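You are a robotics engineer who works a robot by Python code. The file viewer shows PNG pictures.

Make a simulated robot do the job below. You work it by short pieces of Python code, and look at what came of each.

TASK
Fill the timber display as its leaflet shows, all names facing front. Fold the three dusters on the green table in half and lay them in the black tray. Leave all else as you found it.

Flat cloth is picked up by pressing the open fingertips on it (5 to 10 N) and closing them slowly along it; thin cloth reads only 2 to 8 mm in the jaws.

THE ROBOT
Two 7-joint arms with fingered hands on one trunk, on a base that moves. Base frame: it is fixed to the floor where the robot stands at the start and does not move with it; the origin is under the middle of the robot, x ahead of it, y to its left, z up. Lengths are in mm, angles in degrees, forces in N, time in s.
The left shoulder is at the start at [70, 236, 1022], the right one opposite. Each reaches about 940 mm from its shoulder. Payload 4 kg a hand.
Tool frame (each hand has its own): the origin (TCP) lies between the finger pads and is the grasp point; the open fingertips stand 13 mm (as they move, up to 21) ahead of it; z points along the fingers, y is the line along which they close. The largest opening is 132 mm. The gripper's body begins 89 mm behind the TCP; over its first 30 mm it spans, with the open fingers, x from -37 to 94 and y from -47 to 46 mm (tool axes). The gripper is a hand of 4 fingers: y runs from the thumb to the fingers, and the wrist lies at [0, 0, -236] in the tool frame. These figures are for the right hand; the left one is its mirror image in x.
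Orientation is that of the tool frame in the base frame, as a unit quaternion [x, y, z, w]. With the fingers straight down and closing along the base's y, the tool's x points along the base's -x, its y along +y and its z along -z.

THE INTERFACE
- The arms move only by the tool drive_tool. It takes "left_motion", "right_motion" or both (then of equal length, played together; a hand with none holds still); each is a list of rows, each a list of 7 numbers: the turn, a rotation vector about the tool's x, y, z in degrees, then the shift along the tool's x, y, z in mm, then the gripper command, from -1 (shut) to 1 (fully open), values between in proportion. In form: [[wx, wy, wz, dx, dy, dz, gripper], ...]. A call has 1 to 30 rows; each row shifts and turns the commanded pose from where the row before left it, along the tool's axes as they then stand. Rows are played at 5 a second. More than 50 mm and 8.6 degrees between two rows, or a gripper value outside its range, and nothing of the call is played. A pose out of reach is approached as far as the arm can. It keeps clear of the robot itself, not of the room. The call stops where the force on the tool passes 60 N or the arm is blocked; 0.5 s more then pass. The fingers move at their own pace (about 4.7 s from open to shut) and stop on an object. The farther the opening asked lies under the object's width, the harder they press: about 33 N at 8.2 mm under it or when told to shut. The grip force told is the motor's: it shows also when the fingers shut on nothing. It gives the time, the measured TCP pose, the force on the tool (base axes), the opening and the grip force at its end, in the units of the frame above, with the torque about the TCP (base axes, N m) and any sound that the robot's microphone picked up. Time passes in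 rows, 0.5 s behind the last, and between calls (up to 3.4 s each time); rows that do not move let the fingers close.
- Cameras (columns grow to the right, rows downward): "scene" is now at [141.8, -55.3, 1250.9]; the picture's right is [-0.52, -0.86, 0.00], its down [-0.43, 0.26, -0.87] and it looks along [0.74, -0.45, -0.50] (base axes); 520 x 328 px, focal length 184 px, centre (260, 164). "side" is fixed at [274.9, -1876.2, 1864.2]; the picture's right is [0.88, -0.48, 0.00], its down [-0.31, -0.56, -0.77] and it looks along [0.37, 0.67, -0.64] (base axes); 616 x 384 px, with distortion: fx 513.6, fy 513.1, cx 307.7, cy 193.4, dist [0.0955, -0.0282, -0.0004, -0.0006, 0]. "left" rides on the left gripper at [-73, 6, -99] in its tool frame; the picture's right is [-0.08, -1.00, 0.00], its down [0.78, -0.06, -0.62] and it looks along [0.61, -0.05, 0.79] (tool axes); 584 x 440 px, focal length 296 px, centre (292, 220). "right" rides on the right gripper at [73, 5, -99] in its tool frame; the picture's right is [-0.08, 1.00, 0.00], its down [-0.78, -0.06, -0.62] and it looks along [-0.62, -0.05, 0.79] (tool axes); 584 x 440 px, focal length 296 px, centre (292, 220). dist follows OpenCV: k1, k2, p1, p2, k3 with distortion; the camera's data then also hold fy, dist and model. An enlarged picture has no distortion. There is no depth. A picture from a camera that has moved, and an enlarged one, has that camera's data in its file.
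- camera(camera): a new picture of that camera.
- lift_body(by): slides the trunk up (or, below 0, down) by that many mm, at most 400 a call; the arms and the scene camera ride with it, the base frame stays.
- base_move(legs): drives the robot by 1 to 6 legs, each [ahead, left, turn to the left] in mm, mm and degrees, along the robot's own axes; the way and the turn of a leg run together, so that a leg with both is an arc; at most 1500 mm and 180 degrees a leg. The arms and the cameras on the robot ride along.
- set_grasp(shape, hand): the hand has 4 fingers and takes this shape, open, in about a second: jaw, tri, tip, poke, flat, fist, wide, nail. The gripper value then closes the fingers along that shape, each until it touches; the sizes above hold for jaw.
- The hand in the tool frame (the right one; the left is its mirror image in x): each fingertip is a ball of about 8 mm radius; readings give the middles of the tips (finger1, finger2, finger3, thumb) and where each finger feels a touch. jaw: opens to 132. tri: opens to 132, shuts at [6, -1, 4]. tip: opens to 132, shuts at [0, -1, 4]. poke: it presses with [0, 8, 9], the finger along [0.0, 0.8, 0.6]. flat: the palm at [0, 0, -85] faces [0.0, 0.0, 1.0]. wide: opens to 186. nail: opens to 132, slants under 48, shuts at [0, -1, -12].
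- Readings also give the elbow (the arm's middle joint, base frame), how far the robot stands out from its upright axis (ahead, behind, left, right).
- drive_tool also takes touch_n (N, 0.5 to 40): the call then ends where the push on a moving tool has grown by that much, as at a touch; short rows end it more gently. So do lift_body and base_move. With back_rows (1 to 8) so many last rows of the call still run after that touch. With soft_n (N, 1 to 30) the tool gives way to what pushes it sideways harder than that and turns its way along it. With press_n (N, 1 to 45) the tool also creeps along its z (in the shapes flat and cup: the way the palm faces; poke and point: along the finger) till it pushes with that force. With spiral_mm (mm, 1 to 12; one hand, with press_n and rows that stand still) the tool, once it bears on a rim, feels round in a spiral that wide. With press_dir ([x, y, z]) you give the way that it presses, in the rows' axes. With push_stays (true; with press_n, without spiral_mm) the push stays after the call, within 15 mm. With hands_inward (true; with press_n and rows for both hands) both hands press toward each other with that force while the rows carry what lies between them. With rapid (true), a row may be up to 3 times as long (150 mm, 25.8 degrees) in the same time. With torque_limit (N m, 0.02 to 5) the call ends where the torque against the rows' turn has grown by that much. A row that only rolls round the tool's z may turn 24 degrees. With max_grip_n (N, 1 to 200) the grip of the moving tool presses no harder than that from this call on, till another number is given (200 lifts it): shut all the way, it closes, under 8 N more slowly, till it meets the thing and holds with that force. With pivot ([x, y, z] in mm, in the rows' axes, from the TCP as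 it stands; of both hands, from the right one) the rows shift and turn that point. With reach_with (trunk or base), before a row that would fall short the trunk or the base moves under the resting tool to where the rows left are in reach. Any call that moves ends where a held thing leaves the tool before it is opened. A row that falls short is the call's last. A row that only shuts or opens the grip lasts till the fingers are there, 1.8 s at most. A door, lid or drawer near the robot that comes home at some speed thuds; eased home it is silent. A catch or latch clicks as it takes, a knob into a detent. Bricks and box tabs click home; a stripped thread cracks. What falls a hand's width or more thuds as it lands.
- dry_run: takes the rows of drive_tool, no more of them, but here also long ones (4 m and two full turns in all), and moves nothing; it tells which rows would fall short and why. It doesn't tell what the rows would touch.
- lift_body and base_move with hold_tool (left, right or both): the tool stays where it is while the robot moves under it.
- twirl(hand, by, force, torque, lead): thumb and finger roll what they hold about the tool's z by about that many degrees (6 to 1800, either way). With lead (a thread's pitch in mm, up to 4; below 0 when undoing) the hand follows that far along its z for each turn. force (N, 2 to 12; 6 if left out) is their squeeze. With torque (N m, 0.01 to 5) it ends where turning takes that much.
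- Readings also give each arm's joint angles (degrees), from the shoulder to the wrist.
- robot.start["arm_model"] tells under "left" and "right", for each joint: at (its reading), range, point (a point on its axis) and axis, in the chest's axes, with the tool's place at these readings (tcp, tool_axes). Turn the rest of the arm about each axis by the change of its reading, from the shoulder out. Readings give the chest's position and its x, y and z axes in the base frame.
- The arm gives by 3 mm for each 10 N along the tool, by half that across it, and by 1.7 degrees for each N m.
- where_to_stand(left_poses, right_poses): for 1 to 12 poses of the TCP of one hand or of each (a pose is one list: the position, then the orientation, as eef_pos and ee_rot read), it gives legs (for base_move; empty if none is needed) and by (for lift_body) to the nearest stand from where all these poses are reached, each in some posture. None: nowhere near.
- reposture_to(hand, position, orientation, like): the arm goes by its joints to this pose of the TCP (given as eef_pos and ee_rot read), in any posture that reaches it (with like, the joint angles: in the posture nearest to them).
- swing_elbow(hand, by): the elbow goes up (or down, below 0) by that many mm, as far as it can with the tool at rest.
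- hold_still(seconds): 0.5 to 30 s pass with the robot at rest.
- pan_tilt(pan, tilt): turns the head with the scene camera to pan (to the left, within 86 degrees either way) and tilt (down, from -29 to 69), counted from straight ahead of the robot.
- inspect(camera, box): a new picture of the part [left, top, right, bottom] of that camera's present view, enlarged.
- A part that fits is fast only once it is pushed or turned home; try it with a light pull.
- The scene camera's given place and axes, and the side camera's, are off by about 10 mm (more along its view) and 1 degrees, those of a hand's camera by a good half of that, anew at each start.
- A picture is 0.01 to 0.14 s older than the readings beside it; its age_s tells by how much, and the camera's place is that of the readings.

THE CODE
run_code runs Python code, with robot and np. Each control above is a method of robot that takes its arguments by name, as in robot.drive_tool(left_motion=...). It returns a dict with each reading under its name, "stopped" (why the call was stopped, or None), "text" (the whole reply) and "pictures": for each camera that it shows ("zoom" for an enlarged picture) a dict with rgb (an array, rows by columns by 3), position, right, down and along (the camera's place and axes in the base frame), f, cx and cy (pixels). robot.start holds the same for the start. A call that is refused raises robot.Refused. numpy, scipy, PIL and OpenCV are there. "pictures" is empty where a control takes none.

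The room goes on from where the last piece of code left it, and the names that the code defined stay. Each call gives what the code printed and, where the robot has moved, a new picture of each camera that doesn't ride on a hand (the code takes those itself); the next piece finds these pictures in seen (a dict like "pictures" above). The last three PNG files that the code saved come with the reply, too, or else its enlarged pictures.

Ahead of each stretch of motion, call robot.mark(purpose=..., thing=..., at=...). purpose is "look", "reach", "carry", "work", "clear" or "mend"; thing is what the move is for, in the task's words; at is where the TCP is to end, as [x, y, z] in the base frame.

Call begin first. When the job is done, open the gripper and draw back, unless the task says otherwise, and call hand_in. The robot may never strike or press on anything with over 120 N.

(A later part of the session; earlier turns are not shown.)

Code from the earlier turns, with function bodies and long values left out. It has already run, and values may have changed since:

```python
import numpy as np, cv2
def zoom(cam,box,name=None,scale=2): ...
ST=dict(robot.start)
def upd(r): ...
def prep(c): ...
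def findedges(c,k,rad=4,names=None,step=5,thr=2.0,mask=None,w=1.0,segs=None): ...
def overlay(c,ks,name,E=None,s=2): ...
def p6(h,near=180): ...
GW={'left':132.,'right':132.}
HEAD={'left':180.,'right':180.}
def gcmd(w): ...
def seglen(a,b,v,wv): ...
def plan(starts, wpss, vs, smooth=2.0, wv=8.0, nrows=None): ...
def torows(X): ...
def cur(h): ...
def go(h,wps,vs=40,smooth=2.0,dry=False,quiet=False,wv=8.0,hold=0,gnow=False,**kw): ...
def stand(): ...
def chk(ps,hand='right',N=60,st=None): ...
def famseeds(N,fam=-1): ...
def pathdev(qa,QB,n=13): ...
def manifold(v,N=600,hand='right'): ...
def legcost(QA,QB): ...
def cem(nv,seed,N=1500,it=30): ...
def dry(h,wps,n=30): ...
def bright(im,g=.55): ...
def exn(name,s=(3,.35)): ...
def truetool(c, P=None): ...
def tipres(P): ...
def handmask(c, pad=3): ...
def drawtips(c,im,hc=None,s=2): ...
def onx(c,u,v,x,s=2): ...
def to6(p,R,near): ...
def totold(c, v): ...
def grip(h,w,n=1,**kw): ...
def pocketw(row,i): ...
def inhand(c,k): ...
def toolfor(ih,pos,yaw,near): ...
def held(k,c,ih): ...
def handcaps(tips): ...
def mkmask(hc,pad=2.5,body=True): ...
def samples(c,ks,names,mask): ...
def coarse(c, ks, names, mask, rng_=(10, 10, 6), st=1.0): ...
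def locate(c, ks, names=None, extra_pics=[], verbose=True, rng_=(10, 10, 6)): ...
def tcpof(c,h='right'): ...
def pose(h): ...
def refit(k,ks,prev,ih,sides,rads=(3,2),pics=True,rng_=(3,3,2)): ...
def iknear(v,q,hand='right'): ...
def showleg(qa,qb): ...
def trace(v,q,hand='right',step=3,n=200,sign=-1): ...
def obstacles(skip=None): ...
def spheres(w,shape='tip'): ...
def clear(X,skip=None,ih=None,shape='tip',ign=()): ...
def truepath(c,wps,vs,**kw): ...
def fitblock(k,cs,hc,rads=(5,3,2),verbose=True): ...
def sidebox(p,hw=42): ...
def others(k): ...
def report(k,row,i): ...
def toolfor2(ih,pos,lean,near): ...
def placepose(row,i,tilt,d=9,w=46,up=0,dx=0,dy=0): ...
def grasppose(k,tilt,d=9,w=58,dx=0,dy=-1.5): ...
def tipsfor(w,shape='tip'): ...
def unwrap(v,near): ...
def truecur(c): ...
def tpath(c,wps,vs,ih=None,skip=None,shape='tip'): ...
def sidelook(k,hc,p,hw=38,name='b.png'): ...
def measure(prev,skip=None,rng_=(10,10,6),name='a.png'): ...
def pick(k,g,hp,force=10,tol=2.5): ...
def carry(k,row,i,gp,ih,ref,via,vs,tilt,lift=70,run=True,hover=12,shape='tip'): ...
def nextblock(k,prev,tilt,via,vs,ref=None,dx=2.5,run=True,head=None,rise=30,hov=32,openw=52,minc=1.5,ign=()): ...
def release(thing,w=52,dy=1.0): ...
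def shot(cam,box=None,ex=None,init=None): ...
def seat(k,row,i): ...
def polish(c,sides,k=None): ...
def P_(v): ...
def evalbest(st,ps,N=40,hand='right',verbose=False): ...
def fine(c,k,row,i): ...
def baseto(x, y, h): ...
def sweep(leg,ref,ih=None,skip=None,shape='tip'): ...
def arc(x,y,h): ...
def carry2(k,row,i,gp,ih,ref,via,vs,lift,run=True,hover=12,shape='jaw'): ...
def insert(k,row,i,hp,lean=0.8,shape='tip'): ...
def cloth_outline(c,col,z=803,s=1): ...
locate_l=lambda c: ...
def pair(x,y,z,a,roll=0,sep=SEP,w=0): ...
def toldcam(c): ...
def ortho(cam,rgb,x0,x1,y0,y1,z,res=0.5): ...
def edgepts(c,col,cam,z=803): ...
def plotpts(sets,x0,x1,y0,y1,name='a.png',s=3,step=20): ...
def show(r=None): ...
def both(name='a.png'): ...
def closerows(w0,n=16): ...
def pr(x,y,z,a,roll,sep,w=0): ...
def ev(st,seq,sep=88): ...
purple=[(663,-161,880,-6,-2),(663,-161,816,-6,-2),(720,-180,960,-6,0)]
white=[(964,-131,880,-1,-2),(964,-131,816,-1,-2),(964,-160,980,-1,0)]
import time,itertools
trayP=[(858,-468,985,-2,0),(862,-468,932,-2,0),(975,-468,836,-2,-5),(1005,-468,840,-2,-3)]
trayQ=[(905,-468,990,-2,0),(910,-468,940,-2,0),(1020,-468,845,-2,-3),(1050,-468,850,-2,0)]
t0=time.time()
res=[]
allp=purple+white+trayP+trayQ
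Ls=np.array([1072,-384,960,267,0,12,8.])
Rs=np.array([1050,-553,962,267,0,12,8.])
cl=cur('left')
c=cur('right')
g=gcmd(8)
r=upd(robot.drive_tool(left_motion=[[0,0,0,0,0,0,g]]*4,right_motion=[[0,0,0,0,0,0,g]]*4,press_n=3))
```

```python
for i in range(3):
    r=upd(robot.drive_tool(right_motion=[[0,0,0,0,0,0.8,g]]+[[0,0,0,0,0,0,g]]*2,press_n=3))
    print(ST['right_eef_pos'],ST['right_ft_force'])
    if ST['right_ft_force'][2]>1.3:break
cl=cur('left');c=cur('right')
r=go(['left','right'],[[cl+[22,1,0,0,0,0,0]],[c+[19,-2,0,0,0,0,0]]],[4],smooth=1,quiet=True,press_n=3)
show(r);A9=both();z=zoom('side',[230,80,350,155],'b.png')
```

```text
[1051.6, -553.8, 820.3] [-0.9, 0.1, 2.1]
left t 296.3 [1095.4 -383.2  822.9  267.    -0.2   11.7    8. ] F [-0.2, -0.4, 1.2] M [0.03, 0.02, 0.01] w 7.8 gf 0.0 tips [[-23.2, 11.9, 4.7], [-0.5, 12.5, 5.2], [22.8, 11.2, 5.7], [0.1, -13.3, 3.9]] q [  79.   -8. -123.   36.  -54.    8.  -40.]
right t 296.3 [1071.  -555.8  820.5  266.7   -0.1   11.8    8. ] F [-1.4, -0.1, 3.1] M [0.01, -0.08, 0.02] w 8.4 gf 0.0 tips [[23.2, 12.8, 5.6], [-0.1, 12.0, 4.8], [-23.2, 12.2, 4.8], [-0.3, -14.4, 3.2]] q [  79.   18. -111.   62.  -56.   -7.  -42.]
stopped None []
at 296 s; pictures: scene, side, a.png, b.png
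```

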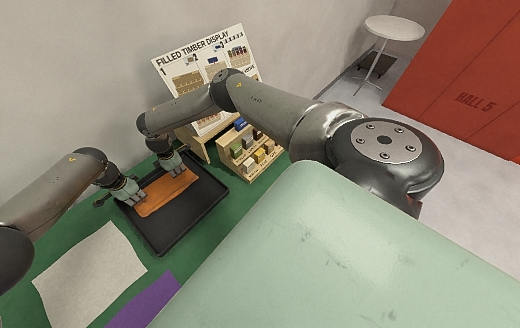

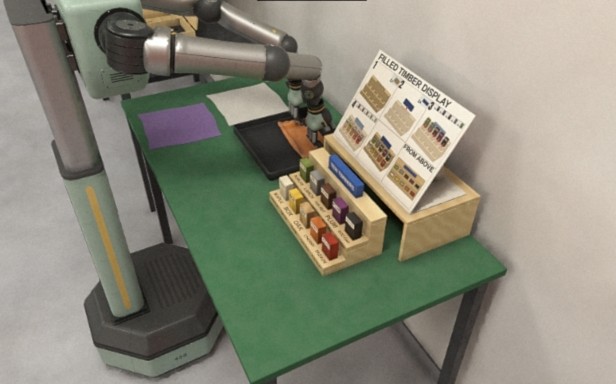

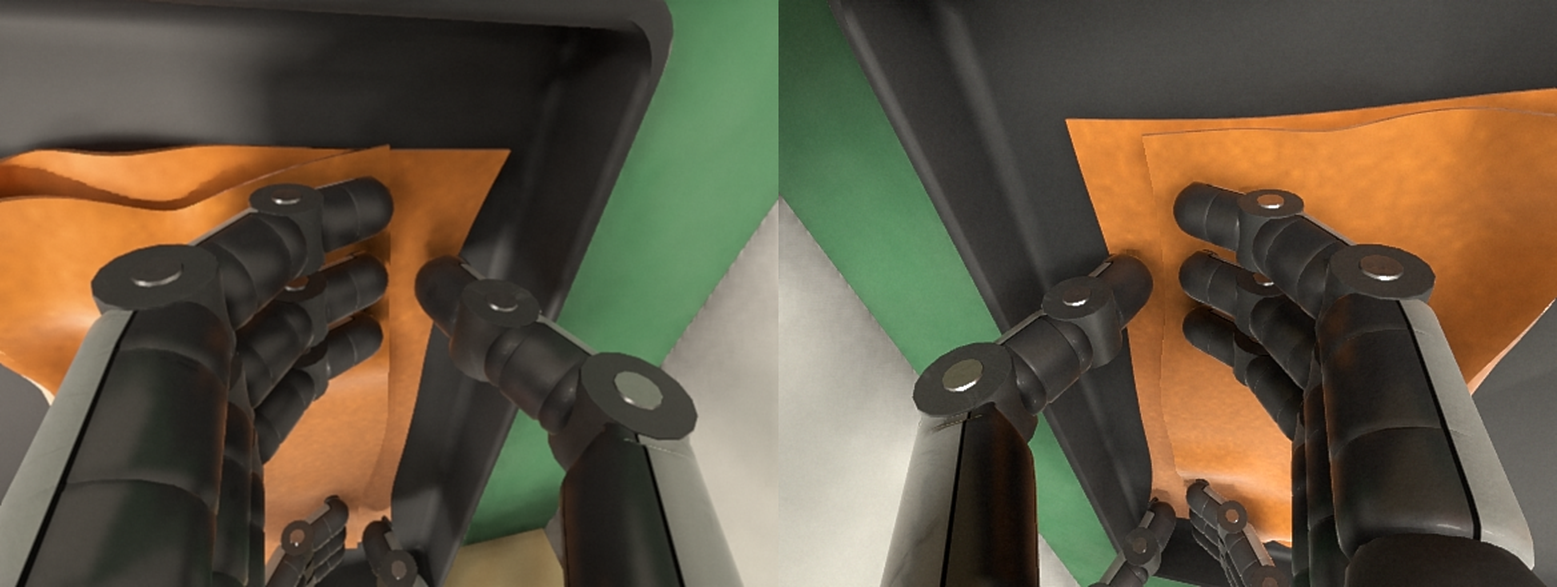

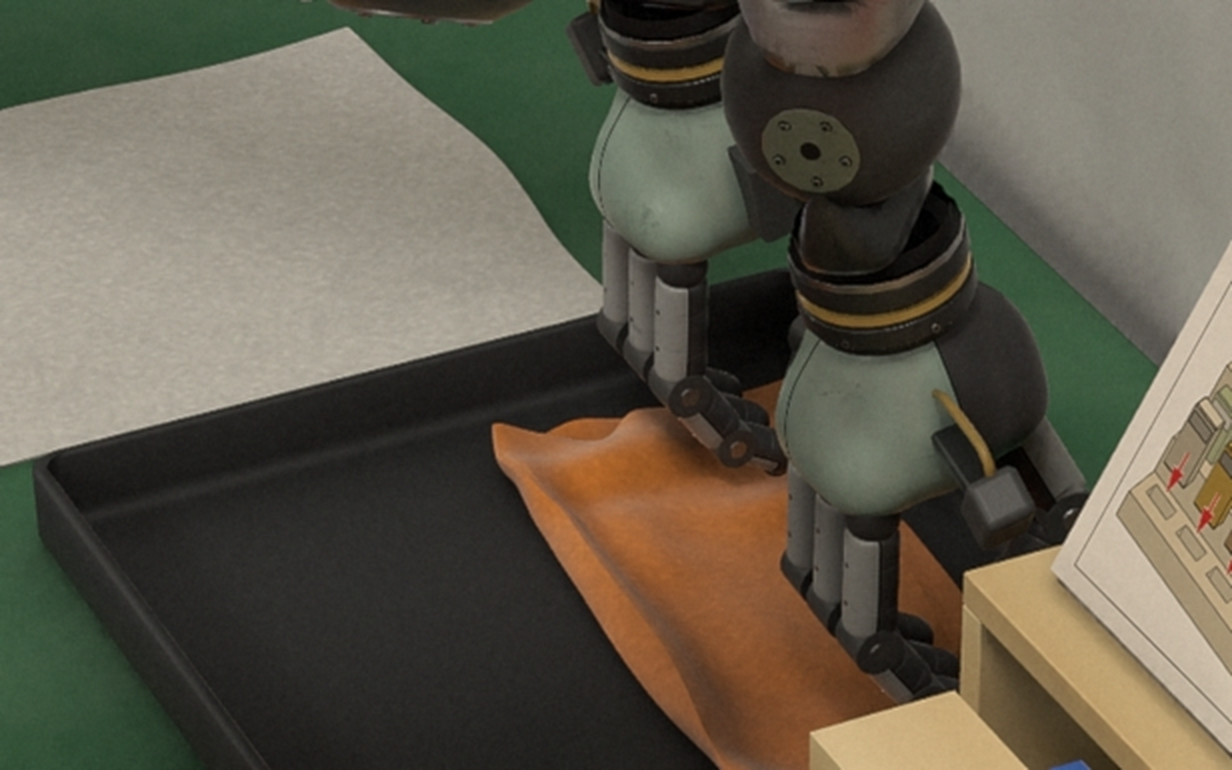

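```python
res=[]
trayP=[(850,-468,985,-2,0),(855,-468,932,-2,0),(965,-468,836,-2,-3),(995,-468,842,-2,0)]
allp=purple+white+trayP
for bx,by,bh,cz in itertools.product((430,455),(-260,-280,-300,-320,-340),(-10,-6,-3,0,3),(1290,1330,1380,1450)):
    M=ev((bx+8,by,bh,cz),allp,90).min(0)
    res.append(((bx,by,bh,cz),float(M[:3].min()),float(M[3:6].min()),float(M[6:10].min())))
print('white+trayP');[print(r_) for r_ in sorted(res,key=lambda r:-min(r[2],r[3]))[:8]]
print('purple+trayP');[print(r_) for r_ in sorted(res,key=lambda r:-min(r[1],r[3]))[:8]]
```

```text
white+trayP
((455, -260, -6, 1290), -1.0, 14.0, 16.0)
((455, -280, -3, 1330), -1.0, 14.0, 14.0)
((430, -280, -3, 1290), -1.0, 13.0, 13.0)
((455, -260, -6, 1330), -1.0, 13.0, 15.0)
((455, -280, -3, 1290), -1.0, 15.0, 13.0)
((430, -260, -6, 1290), -1.0, 12.0, 14.0)
((430, -300, 0, 1290), -1.0, 14.0, 12.0)
((455, -280, -3, 1380), -1.0, 12.0, 12.0)
purple+trayP
((430, -340, -3, 1450), 11.0, -1.0, 13.0)
((430, -320, -6, 1450), 10.0, -1.0, 15.0)
((430, -340, -6, 1450), 10.0, -1.0, 19.0)
((455, -340, 0, 1450), 10.0, 0.0, 13.0)
((430, -280, -10, 1450), 8.0, -1.0, 11.0)
((430, -300, -10, 1450), 8.0, -1.0, 18.0)
((430, -320, -10, 1450), 8.0, -1.0, 22.0)
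((430, -340, -10, 1450), 8.0, -1.0, 23.0)
at 296 s; pictures: none, as the robot has not moved
```

```python
cl=cur('left');c=cur('right')
L1,R1=pr(930,-300,950,1.5,-2,90,38)
robot.mark(purpose="clear",thing="orange duster",at=[float(x) for x in R1[:3]])
wL=[cl+[-4,0,30,0,0,0,0],np.r_[cl[:3]+[-40,25,80],268,0,8,16],L1];wR=[c+[-4,0,30,0,0,0,0],np.r_[c[:3]+[-40,25,80],268,0,8,16],R1]
go(['left','right'],[wL,wR],[15,30,40],dry=True)
r=go(['left','right'],[wL,wR],[15,30,40])
robot.mark(purpose="reach",thing="white duster",at=[958,-217,816])
for h in('left','right'):
    r=upd(robot.set_grasp(shape='tip',hand=h));GW[h]=132
leg=arc(452,-280,-3);print(leg)
r=upd(robot.base_move(legs=[leg]));HEAD['left']-=2.6;HEAD['right']-=2.6
show(r);print(ST['robot x, y, heading'],stand())
A9=both();z=zoom('side',[170,60,350,173],'b.png')
```

```text
12 rows; every row is in reach
left fingertips at the last pose, as now bent (base frame): [[918.0, -186.0, 944.0], [918.0, -209.0, 944.0], [919.0, -232.0, 944.0], [943.0, -208.0, 944.0]]
right fingertips at the last pose, as now bent (base frame): [[914.0, -410.0, 945.0], [913.0, -387.0, 945.0], [913.0, -364.0, 945.0], [939.0, -386.0, 946.0]]
left t 299.9 rows 12 stop: None | at [ 929.9 -209.8  948.9  271.6    0.1   -1.7] err [-0.7  0.2 -0.1  0.1  0.1  0.3] F [0.3, 0.2, -0.1] w 37.1 gf 0.1 q [  96.   34. -112.   99.  -72.    4.  -24.]
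right t 299.9 rows 12 stop: None | at [ 925.6 -385.6  949.7  271.6   -0.    -2.1] err [-0.8  0.4 -0.3  0.1 -0.  -0.1] F [-0.3, -0.1, -0.1] w 37.4 gf 0.0 q [  96.    5. -112.   85.  -70.   10.  -13.]
[42.234486532520854, 110.70166280293314, -2.6]
left t 303.5 [ 982.1 -123.3  948.1  269.2    0.    -2.1  132. ] F [0.6, 0.2, 0.1] M [-0.03, 0.09, 0.0] w 131.4 gf 0.0 tips [[-22.8, 102.7, -11.8], [0.3, 74.2, 5.4], [22.6, 101.5, -12.2], [-0.2, -76.1, 2.8]] q [  96.   34. -112.   99.  -72.    4.  -24.]
right t 303.5 [ 969.9 -299.2  949.4  269.2   -0.1   -2.1  132. ] F [0.1, -0.4, 0.2] M [0.08, 0.01, 0.0] w 131.9 gf 0.0 tips [[23.0, 101.8, -12.1], [0.2, 73.7, 5.9], [-23.7, 102.3, -12.4], [0.2, -75.9, 3.5]] q [  96.    5. -112.   85.  -70.   10.  -13.]
stopped None []
[452.8, -281.1, -3.0] (np.float64(459.6), np.float64(-281.1), np.float64(-2.877570257640006), np.float64(1333.0))
at 304 s; pictures: scene, side, a.png, b.png
```

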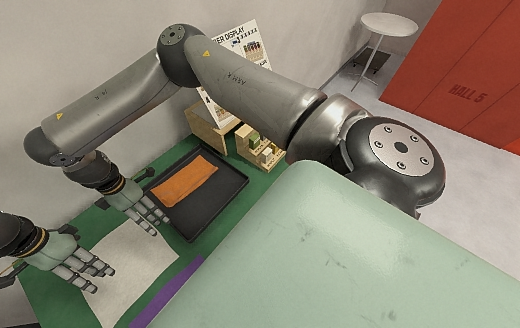

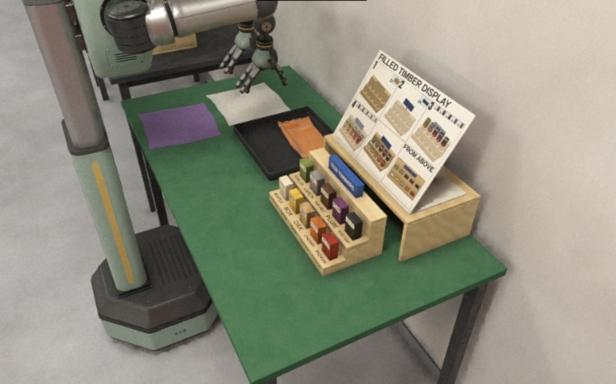

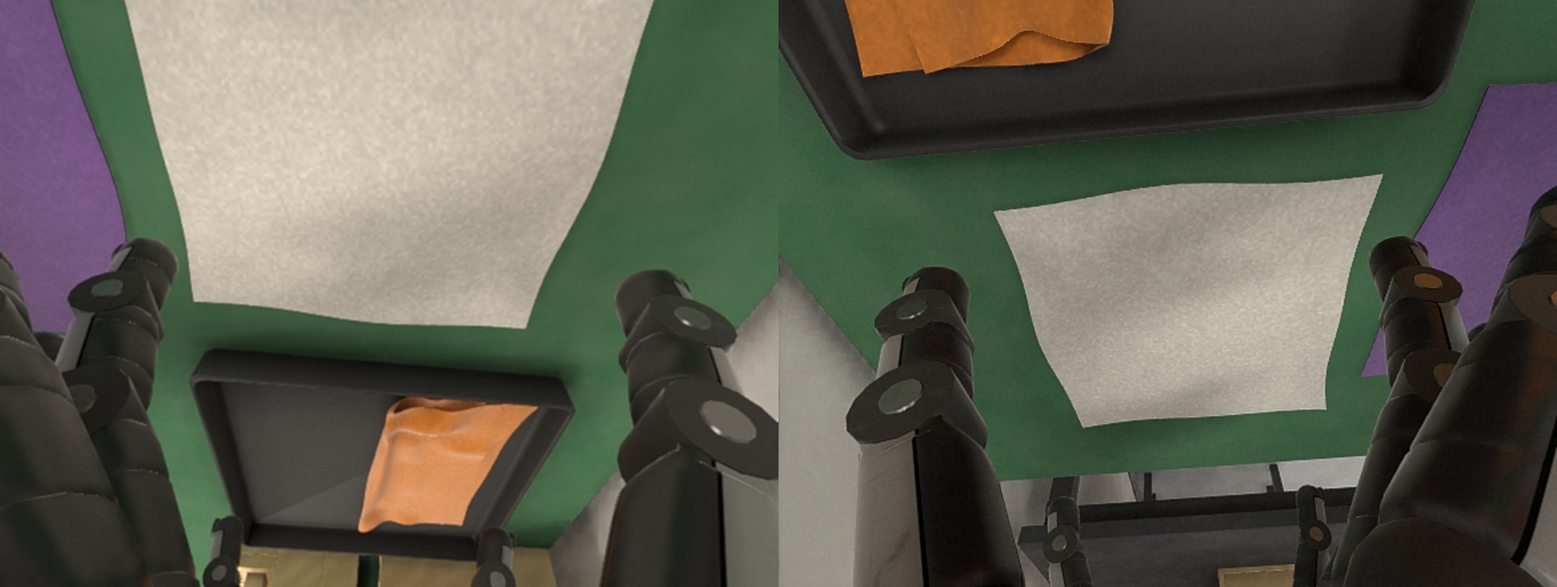

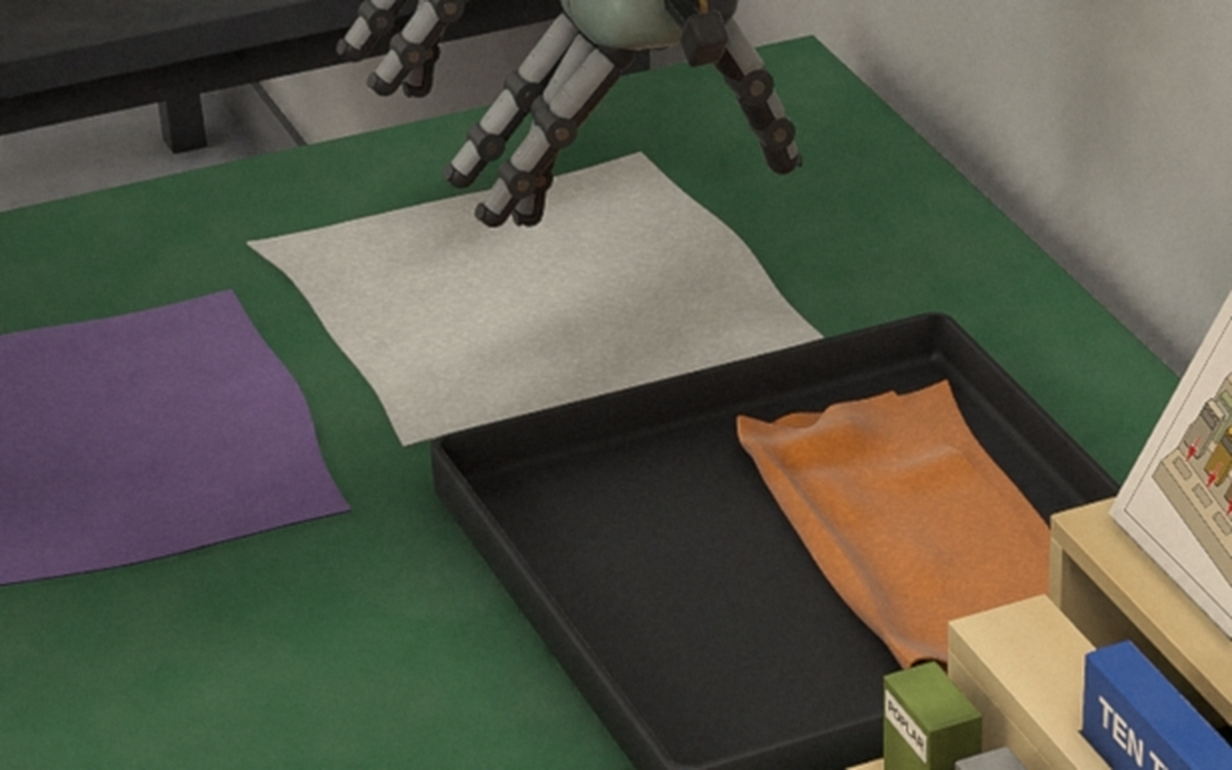

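```python
L1,R1=pr(964,-131,868,-1,-2.2,92,40)
go(['left','right'],[[L1],[R1]],[8],dry=True)
r=go(['left','right'],[[L1],[R1]],[8],gnow=True,smooth=2,hold=1)
show(r);W0=both()
def cloth_outline(c,col,z=803,s=1):
    hsv=cv2.cvtColor(cv2.GaussianBlur(c['rgb'],(0,0),1),cv2.COLOR_RGB2HSV).astype(int);H,S,V=hsv[...,0],hsv[...,1],hsv[...,2]
    return {'orange':(H>5)&(H<20)&(S>120)&(V>90),'purple':(H>120)&(H<165)&(S>45)&(V>55),'white':(S<62)&(V>115)&(H<40)}[col].astype(np.uint8)
PL=edgepts(W0[0],'white',toldcam(W0[0]),802);PR=edgepts(W0[1],'white',toldcam(W0[1]),802)
plotpts([(PL,(0,0,255),1),(PR,(255,0,0),1),(W0[0]['tcp'][0],(0,0,255),5),(W0[1]['tcp'][0],(255,0,0),5)],810,1120,-285,25,name='b.png')
```

```text
17 rows; every row is in reach
left fingertips at the last pose, as now bent (base frame): [[867.0, -14.0, 883.0], [895.0, -37.0, 864.0], [867.0, -60.0, 882.0], [1045.0, -40.0, 861.0]]
right fingertips at the last pose, as now bent (base frame): [[854.0, -241.0, 883.0], [882.0, -219.0, 864.0], [854.0, -195.0, 884.0], [1032.0, -221.0, 861.0]]
left t 307.6 rows 18 stop: None | at [968.9 -39.3 866.9 269.2   0.   -2. ] err [ 0.2 -0.3 -0.1  0.2  0.   0.2] F [0.3, 0.2, 0.1] w 39.4 gf 0.0 q [  89.   43. -117.   97.  -64.   -2.  -35.]
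right t 307.6 rows 18 stop: None | at [ 955.8 -220.1  867.2  269.2    0.1   -2. ] err [-0.6 -1.1 -0.8  0.2  0.1  0.2] F [0.0, -0.3, 0.2] w 40.0 gf 0.0 q [  86.   -9. -115.   69.  -66.    7.  -13.]
left t 307.6 [968.9 -39.3 866.9 269.2   0.   -2.   40. ] F [0.3, 0.2, 0.1] M [-0.04, 0.03, 0.0] w 39.4 gf 0.0 tips [[-23.2, 101.6, -13.6], [0.8, 28.4, 5.0], [22.6, 101.5, -12.2], [0.3, -29.4, 3.6]] q [  89.   43. -117.   97.  -64.   -2.  -35.]
right t 307.6 [ 955.8 -220.1  867.2  269.2    0.1   -2.    40. ] F [0.0, -0.3, 0.2] M [0.06, -0.01, 0.0] w 40.0 gf 0.0 tips [[23.7, 102.5, -12.5], [0.4, 27.3, 5.1], [-23.7, 102.3, -12.4], [0.1, -31.0, 4.0]] q [  86.   -9. -115.   69.  -66.    7.  -13.]
stopped None []
at 308 s; pictures: scene, side, a.png, b.png
```

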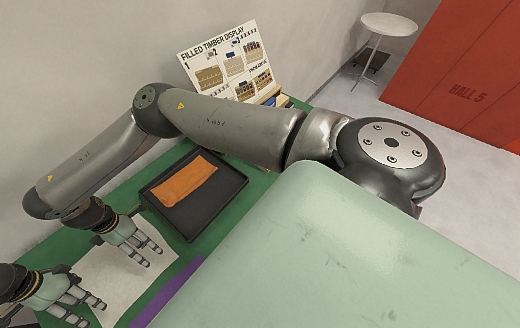

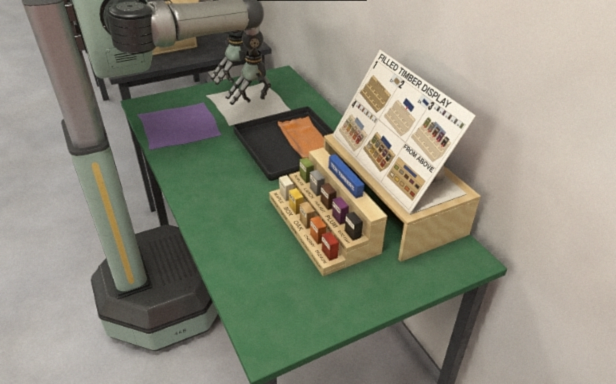

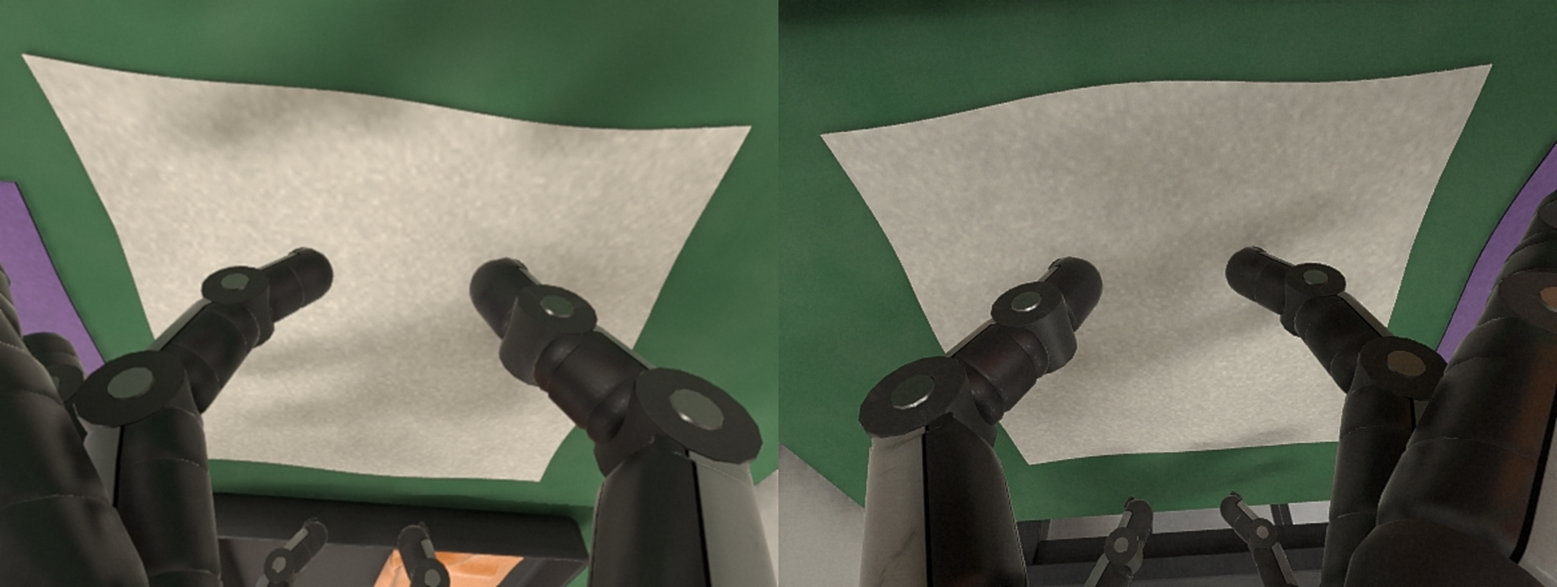

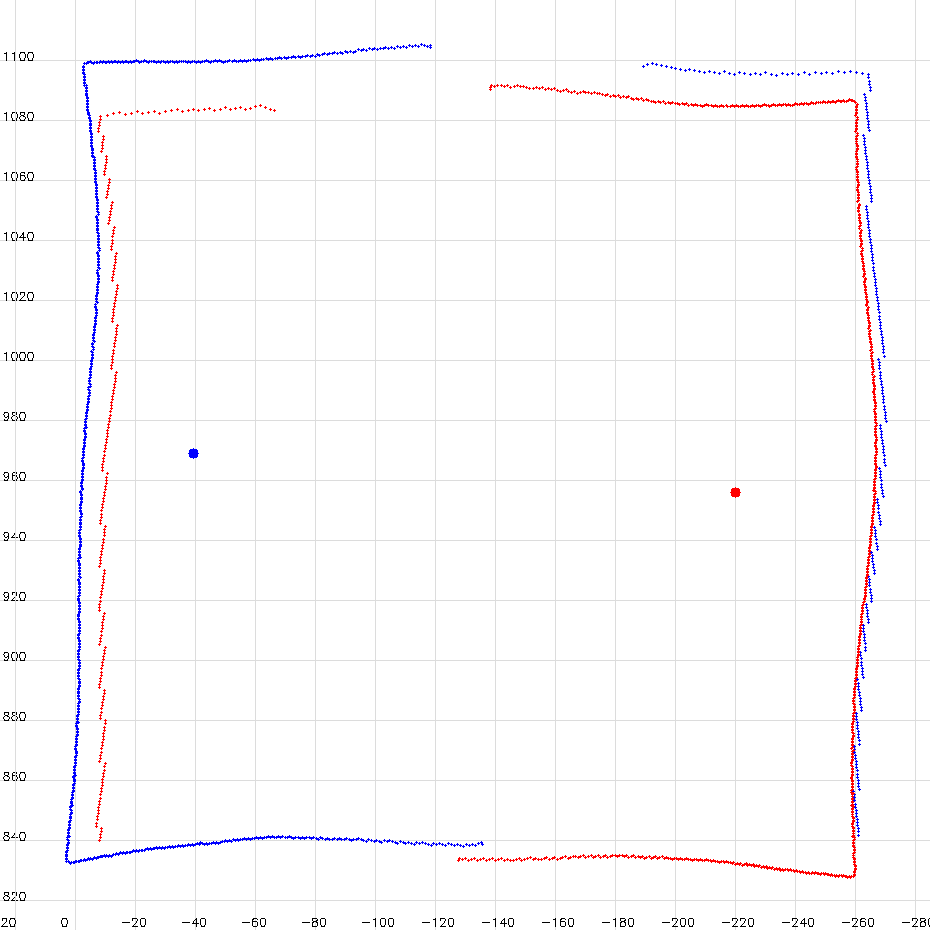

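```python
Lg=np.array([966.5,-40,817,269.2,0,-2.2,40.]);Rg=np.array([957,-225,817,269.2,0,-2.2,40.])
go(['left','right'],[[Lg+[0,0,10,0,0,0,0],Lg],[Rg+[0,0,10,0,0,0,0],Rg]],[22,10],smooth=1,quiet=True)
show();M0={h:np.array(ST[h+'_moment']) for h in('left','right')};F0={h:np.array(ST[h+'_ft_force']) for h in('left','right')}
robot.mark(purpose="work",thing="white duster",at=[957,-225,813])
g=gcmd(40)
r=upd(robot.drive_tool(left_motion=[[0,0,0,0,0,0,g]]*6,right_motion=[[0,0,0,0,0,0,g]]*6,press_n=9,max_grip_n=8))
def bal():
    for h in('left','right'):
        F=np.array(ST[h+'_ft_force']);M=np.array(ST[h+'_moment'])-M0[h]
        print(h,'z',ST[h+'_eef_pos'][2],'Fz',F[2],'centre toward thumb (mm)',round(float(-(M[1]+0.012*F[0])/max(F[2],.5)*1000),1))
show(r);bal()
```

```text
left t 308.7 [966.1 -39.9 816.1 269.1   0.1  -2.4  40. ] F [0.2, 0.4, -0.1] M [-0.07, 0.03, 0.0] w 39.4 gf 0.1 tips [[-23.2, 101.6, -13.6], [0.8, 28.4, 5.0], [22.6, 101.5, -12.2], [0.3, -29.4, 3.6]] q [  84.   40. -120.   91.  -58.   -4.  -37.]
right t 308.7 [ 957.1 -224.9  817.5  269.1    0.1   -2.2   40. ] F [-0.3, -0.2, -0.2] M [0.03, -0.06, 0.01] w 40.0 gf 0.0 tips [[23.7, 102.5, -12.5], [0.4, 27.3, 5.1], [-23.7, 102.3, -12.4], [0.1, -31.0, 4.0]] q [  81.  -10. -119.   62.  -62.    6.  -16.]
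left t 310.2 [967.1 -40.9 814.1 269.2   0.   -1.7  40. ] F [0.8, 0.9, 9.7] M [-0.01, -0.22, 0.01] w 40.0 gf 0.0 tips [[-23.2, 101.6, -13.6], [0.8, 28.4, 5.0], [22.6, 101.5, -12.2], [0.1, -29.4, 2.9]] q [  84.   40. -120.   91.  -57.   -4.  -38.]
right t 310.2 [ 957.8 -225.1  812.5  268.9   -0.    -1.6   40. ] F [0.1, -1.5, 10.0] M [-0.08, -0.39, -0.05] w 40.0 gf 0.0 tips [[23.7, 102.5, -12.5], [0.4, 27.3, 5.1], [-23.7, 102.3, -12.4], [0.2, -28.7, 3.1]] q [  80.  -11. -119.   61.  -62.    6.  -16.]
stopped None [('left_touch', [None, None, None, [1.2, -32.0, 14.5]])]
left z 814.3 Fz 9.7 centre toward thumb (mm) 24.8
right z 812.2 Fz 10.0 centre toward thumb (mm) 32.9
at 310 s; pictures: scene, side
```

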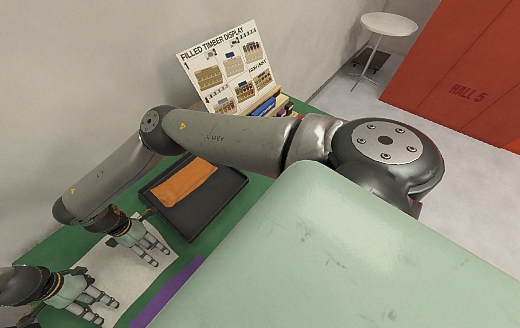

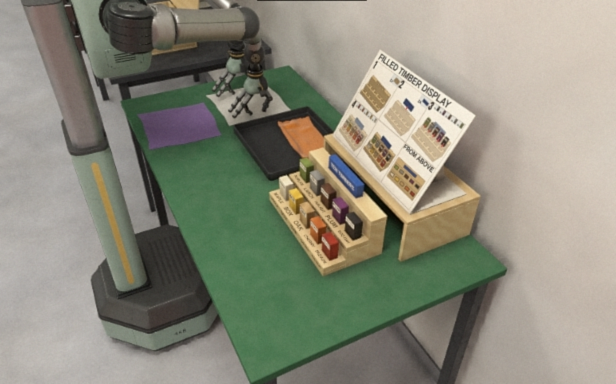

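```python
r=upd(robot.drive_tool(left_motion=[[1.3,0,0,0,0,0,g]]+[[0,0,0,0,0,0,g]]*3,right_motion=[[1.8,0,0,0,0,0,g]]+[[0,0,0,0,0,0,g]]*3,press_n=9))
show(r);bal()
```

```text
left t 311.5 [966.3 -41.  814.2 269.1  -0.1  -0.7  40. ] F [-0.7, 1.4, 9.2] M [0.03, -0.04, -0.01] w 39.7 gf 0.1 tips [[-23.2, 101.6, -13.6], [0.8, 28.4, 5.0], [22.6, 101.5, -12.2], [0.8, -30.6, 4.0]] q [  84.   41. -120.   92.  -57.   -5.  -37.]
right t 311.5 [ 957.  -225.2  812.4  269.    -0.    -0.1   40. ] F [-0.9, -1.8, 10.0] M [0.0, -0.17, 0.02] w 38.9 gf 0.1 tips [[23.7, 102.5, -12.5], [0.4, 27.3, 5.1], [-23.7, 102.3, -12.4], [0.1, -29.6, 3.9]] q [  80.  -10. -119.   63.  -61.    3.  -15.]
stopped None [('left_touch', [None, None, None, [-0.5, -34.1, 14.7]])]
left z 814.1 Fz 9.2 centre toward thumb (mm) 8.5
right z 812.3 Fz 10.0 centre toward thumb (mm) 12.1
at 312 s; pictures: scene, side
```

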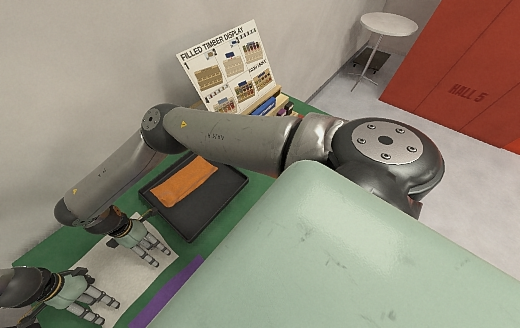

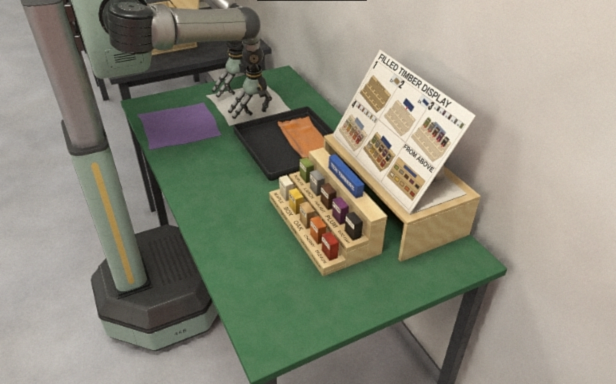

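```python
r=upd(robot.drive_tool(left_motion=[[0,0,0,0,0,0,-1]]*2,right_motion=[[0,0,0,0,0,0,-1]]*2,press_n=9,max_grip_n=7));GW['left']=GW['right']=0
show(r);bal();W1=both();z=zoom('side',[190,65,310,140],'b.png')
```

```text
left t 315.8 [967.8 -41.1 812.3 269.2  -0.2  -0.6   0. ] F [3.1, 0.2, 5.0] M [-0.02, -0.04, 0.01] w 9.3 gf 7.0 tips [[-23.1, 89.4, -1.9], [0.1, 18.6, 2.7], [22.3, 88.1, -0.9], [0.0, -0.4, 2.8]] q [  84.   41. -120.   92.  -56.   -6.  -38.]
right t 315.8 [ 958.1 -224.8  810.8  269.1   -0.    -0.4    0. ] F [1.9, -0.5, 9.2] M [-0.04, -0.07, 0.02] w 7.0 gf 7.0 tips [[22.6, 80.1, 2.3], [-0.7, 17.9, 3.9], [-22.5, 80.0, 3.1], [0.5, -0.4, 0.7]] q [  80.  -10. -119.   63.  -61.    4.  -16.]
stopped None [('left_touch', [None, None, None, [-1.8, -0.4, 13.5]]), ('right_touch', [None, None, None, [3.3, -1.2, 12.7]])]
left z 812.4 Fz 5.0 centre toward thumb (mm) 6.6
right z 810.8 Fz 9.2 centre toward thumb (mm) -1.4
at 316 s; pictures: scene, side, a.png, b.png
```

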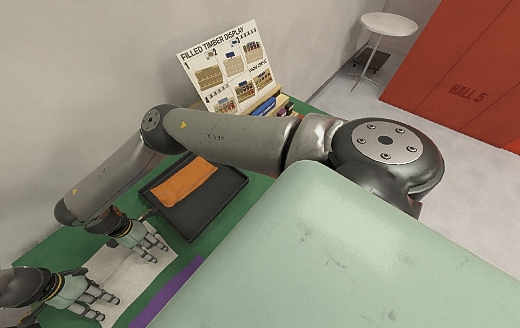

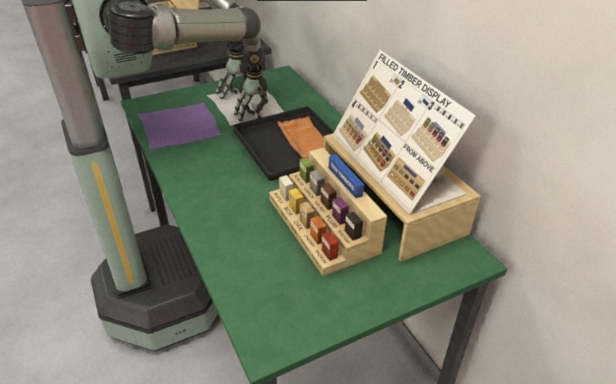

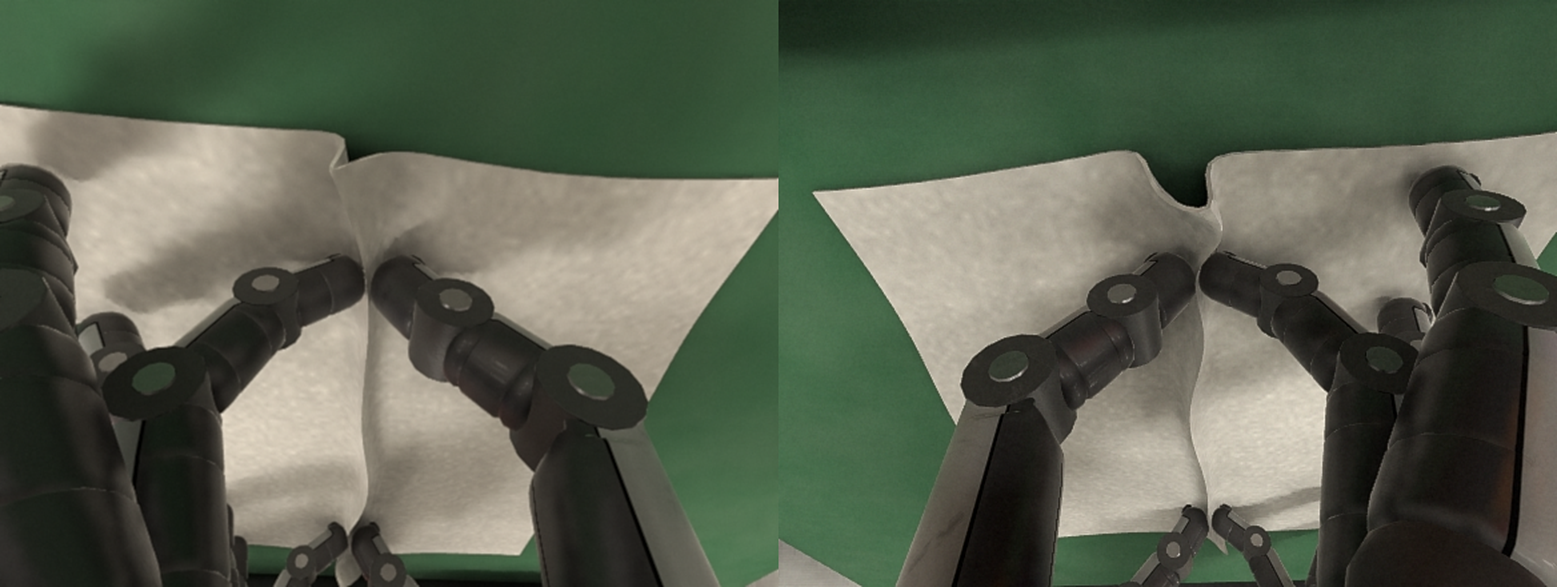

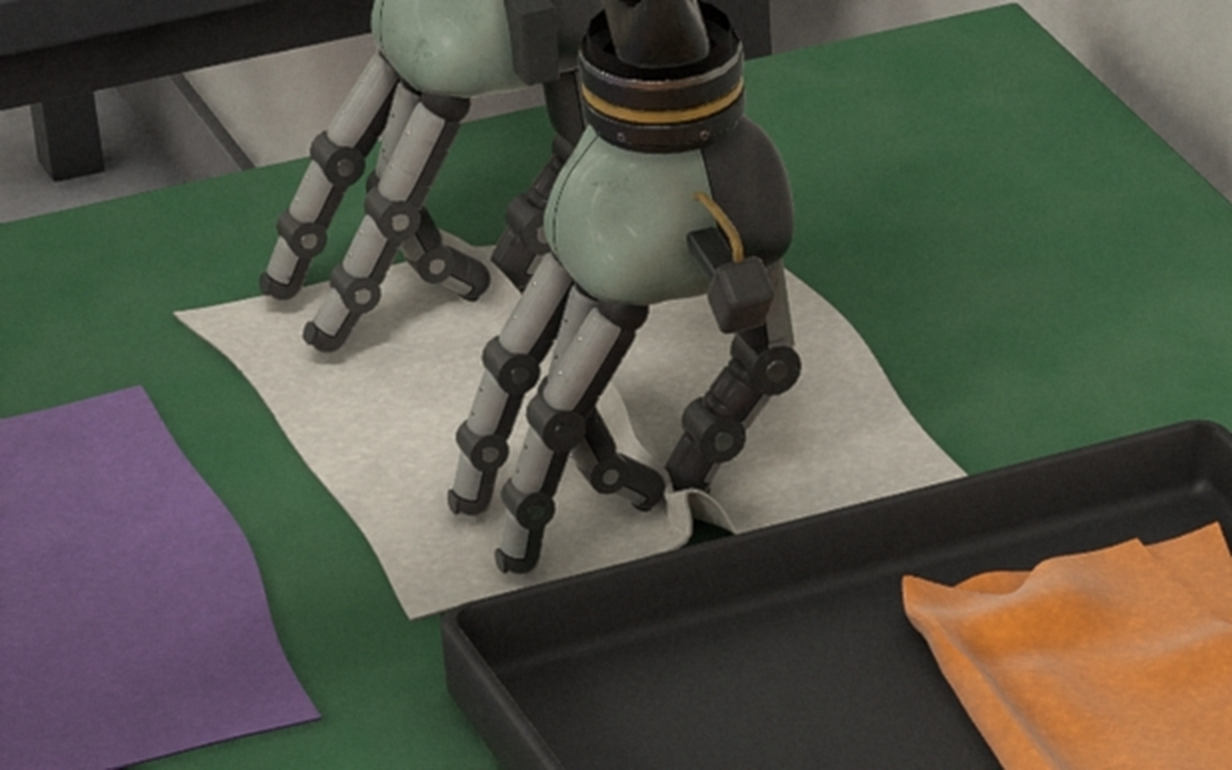

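```python
PL2=edgepts(W1[0],'white',toldcam(W1[0]),801);PR2=edgepts(W1[1],'white',toldcam(W1[1]),799)
plotpts([(PL,(170,170,255),1),(PR,(255,170,170),1),(PL2,(0,0,255),1),(PR2,(255,0,0),1),(W1[0]['tcp'][0]-[9,0,0],(0,0,255),5),(W1[1]['tcp'][0]-[9,0,0],(255,0,0),5)],810,1120,-285,25,name='c.png')
cl=cur('left');c=cur('right')
robot.mark(purpose="work",thing="white duster",at=[935,-225,975])
wL=[cl+[0,0,12,0,0,0,0],np.r_[cl[:2]+[-4,0],890,269.2,0,0,0],np.r_[cl[:2]+[-20,-10],978,269.2,0,0,0]]
wR=[c+[0,0,12,0,0,0,0],np.r_[c[:2]+[-4,0],889,269.2,0,0,0],np.r_[c[:2]+[-20,-10],977,269.2,0,0,0]]
r=go(['left','right'],[wL,wR],[9,20,25],smooth=2,hold=1)
show(r);W2=both();z=zoom('side',[190,45,310,120],'b.png')
```

```text
left t 318.7 rows 12 stop: None | at [946.4 -50.8 975.6 269.2   0.1  -0.5] err [-1.4  0.3 -2.4 -0.   0.1 -0.5] F [0.0, 0.3, -0.4] w 6.1 gf 7.3 q [ 103.   48. -115.  112.  -72.    2.  -26.]
right t 318.7 rows 12 stop: None | at [ 937.  -235.   973.4  269.    -0.    -0.1] err [-1.  -0.3 -3.6 -0.2 -0.  -0.1] F [-0.4, -0.1, -0.1] w 6.1 gf 7.3 q [  99.   -2. -109.   87.  -71.   10.   -2.]
left t 318.7 [946.6 -50.9 975.4 269.1   0.1  -0.5   0. ] F [0.0, 0.3, -0.4] M [-0.04, 0.0, 0.0] w 6.1 gf 7.3 tips [[-23.4, 77.6, 4.3], [-0.1, 17.6, 4.1], [22.5, 87.0, -0.1], [0.0, -0.4, 2.8]] q [ 103.   48. -115.  112.  -72.    2.  -26.]
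right t 318.7 [ 937.1 -235.   973.2  269.    -0.    -0.1    0. ] F [-0.4, -0.1, -0.1] M [0.02, -0.08, 0.0] w 6.1 gf 7.3 tips [[23.2, 78.1, 4.6], [-0.6, 17.4, 4.4], [-23.4, 78.0, 3.9], [0.5, 1.2, 2.7]] q [  99.   -2. -109.   87.  -71.   10.   -2.]
stopped None []
at 320 s; pictures: scene, side, c.png, a.png, b.png
```

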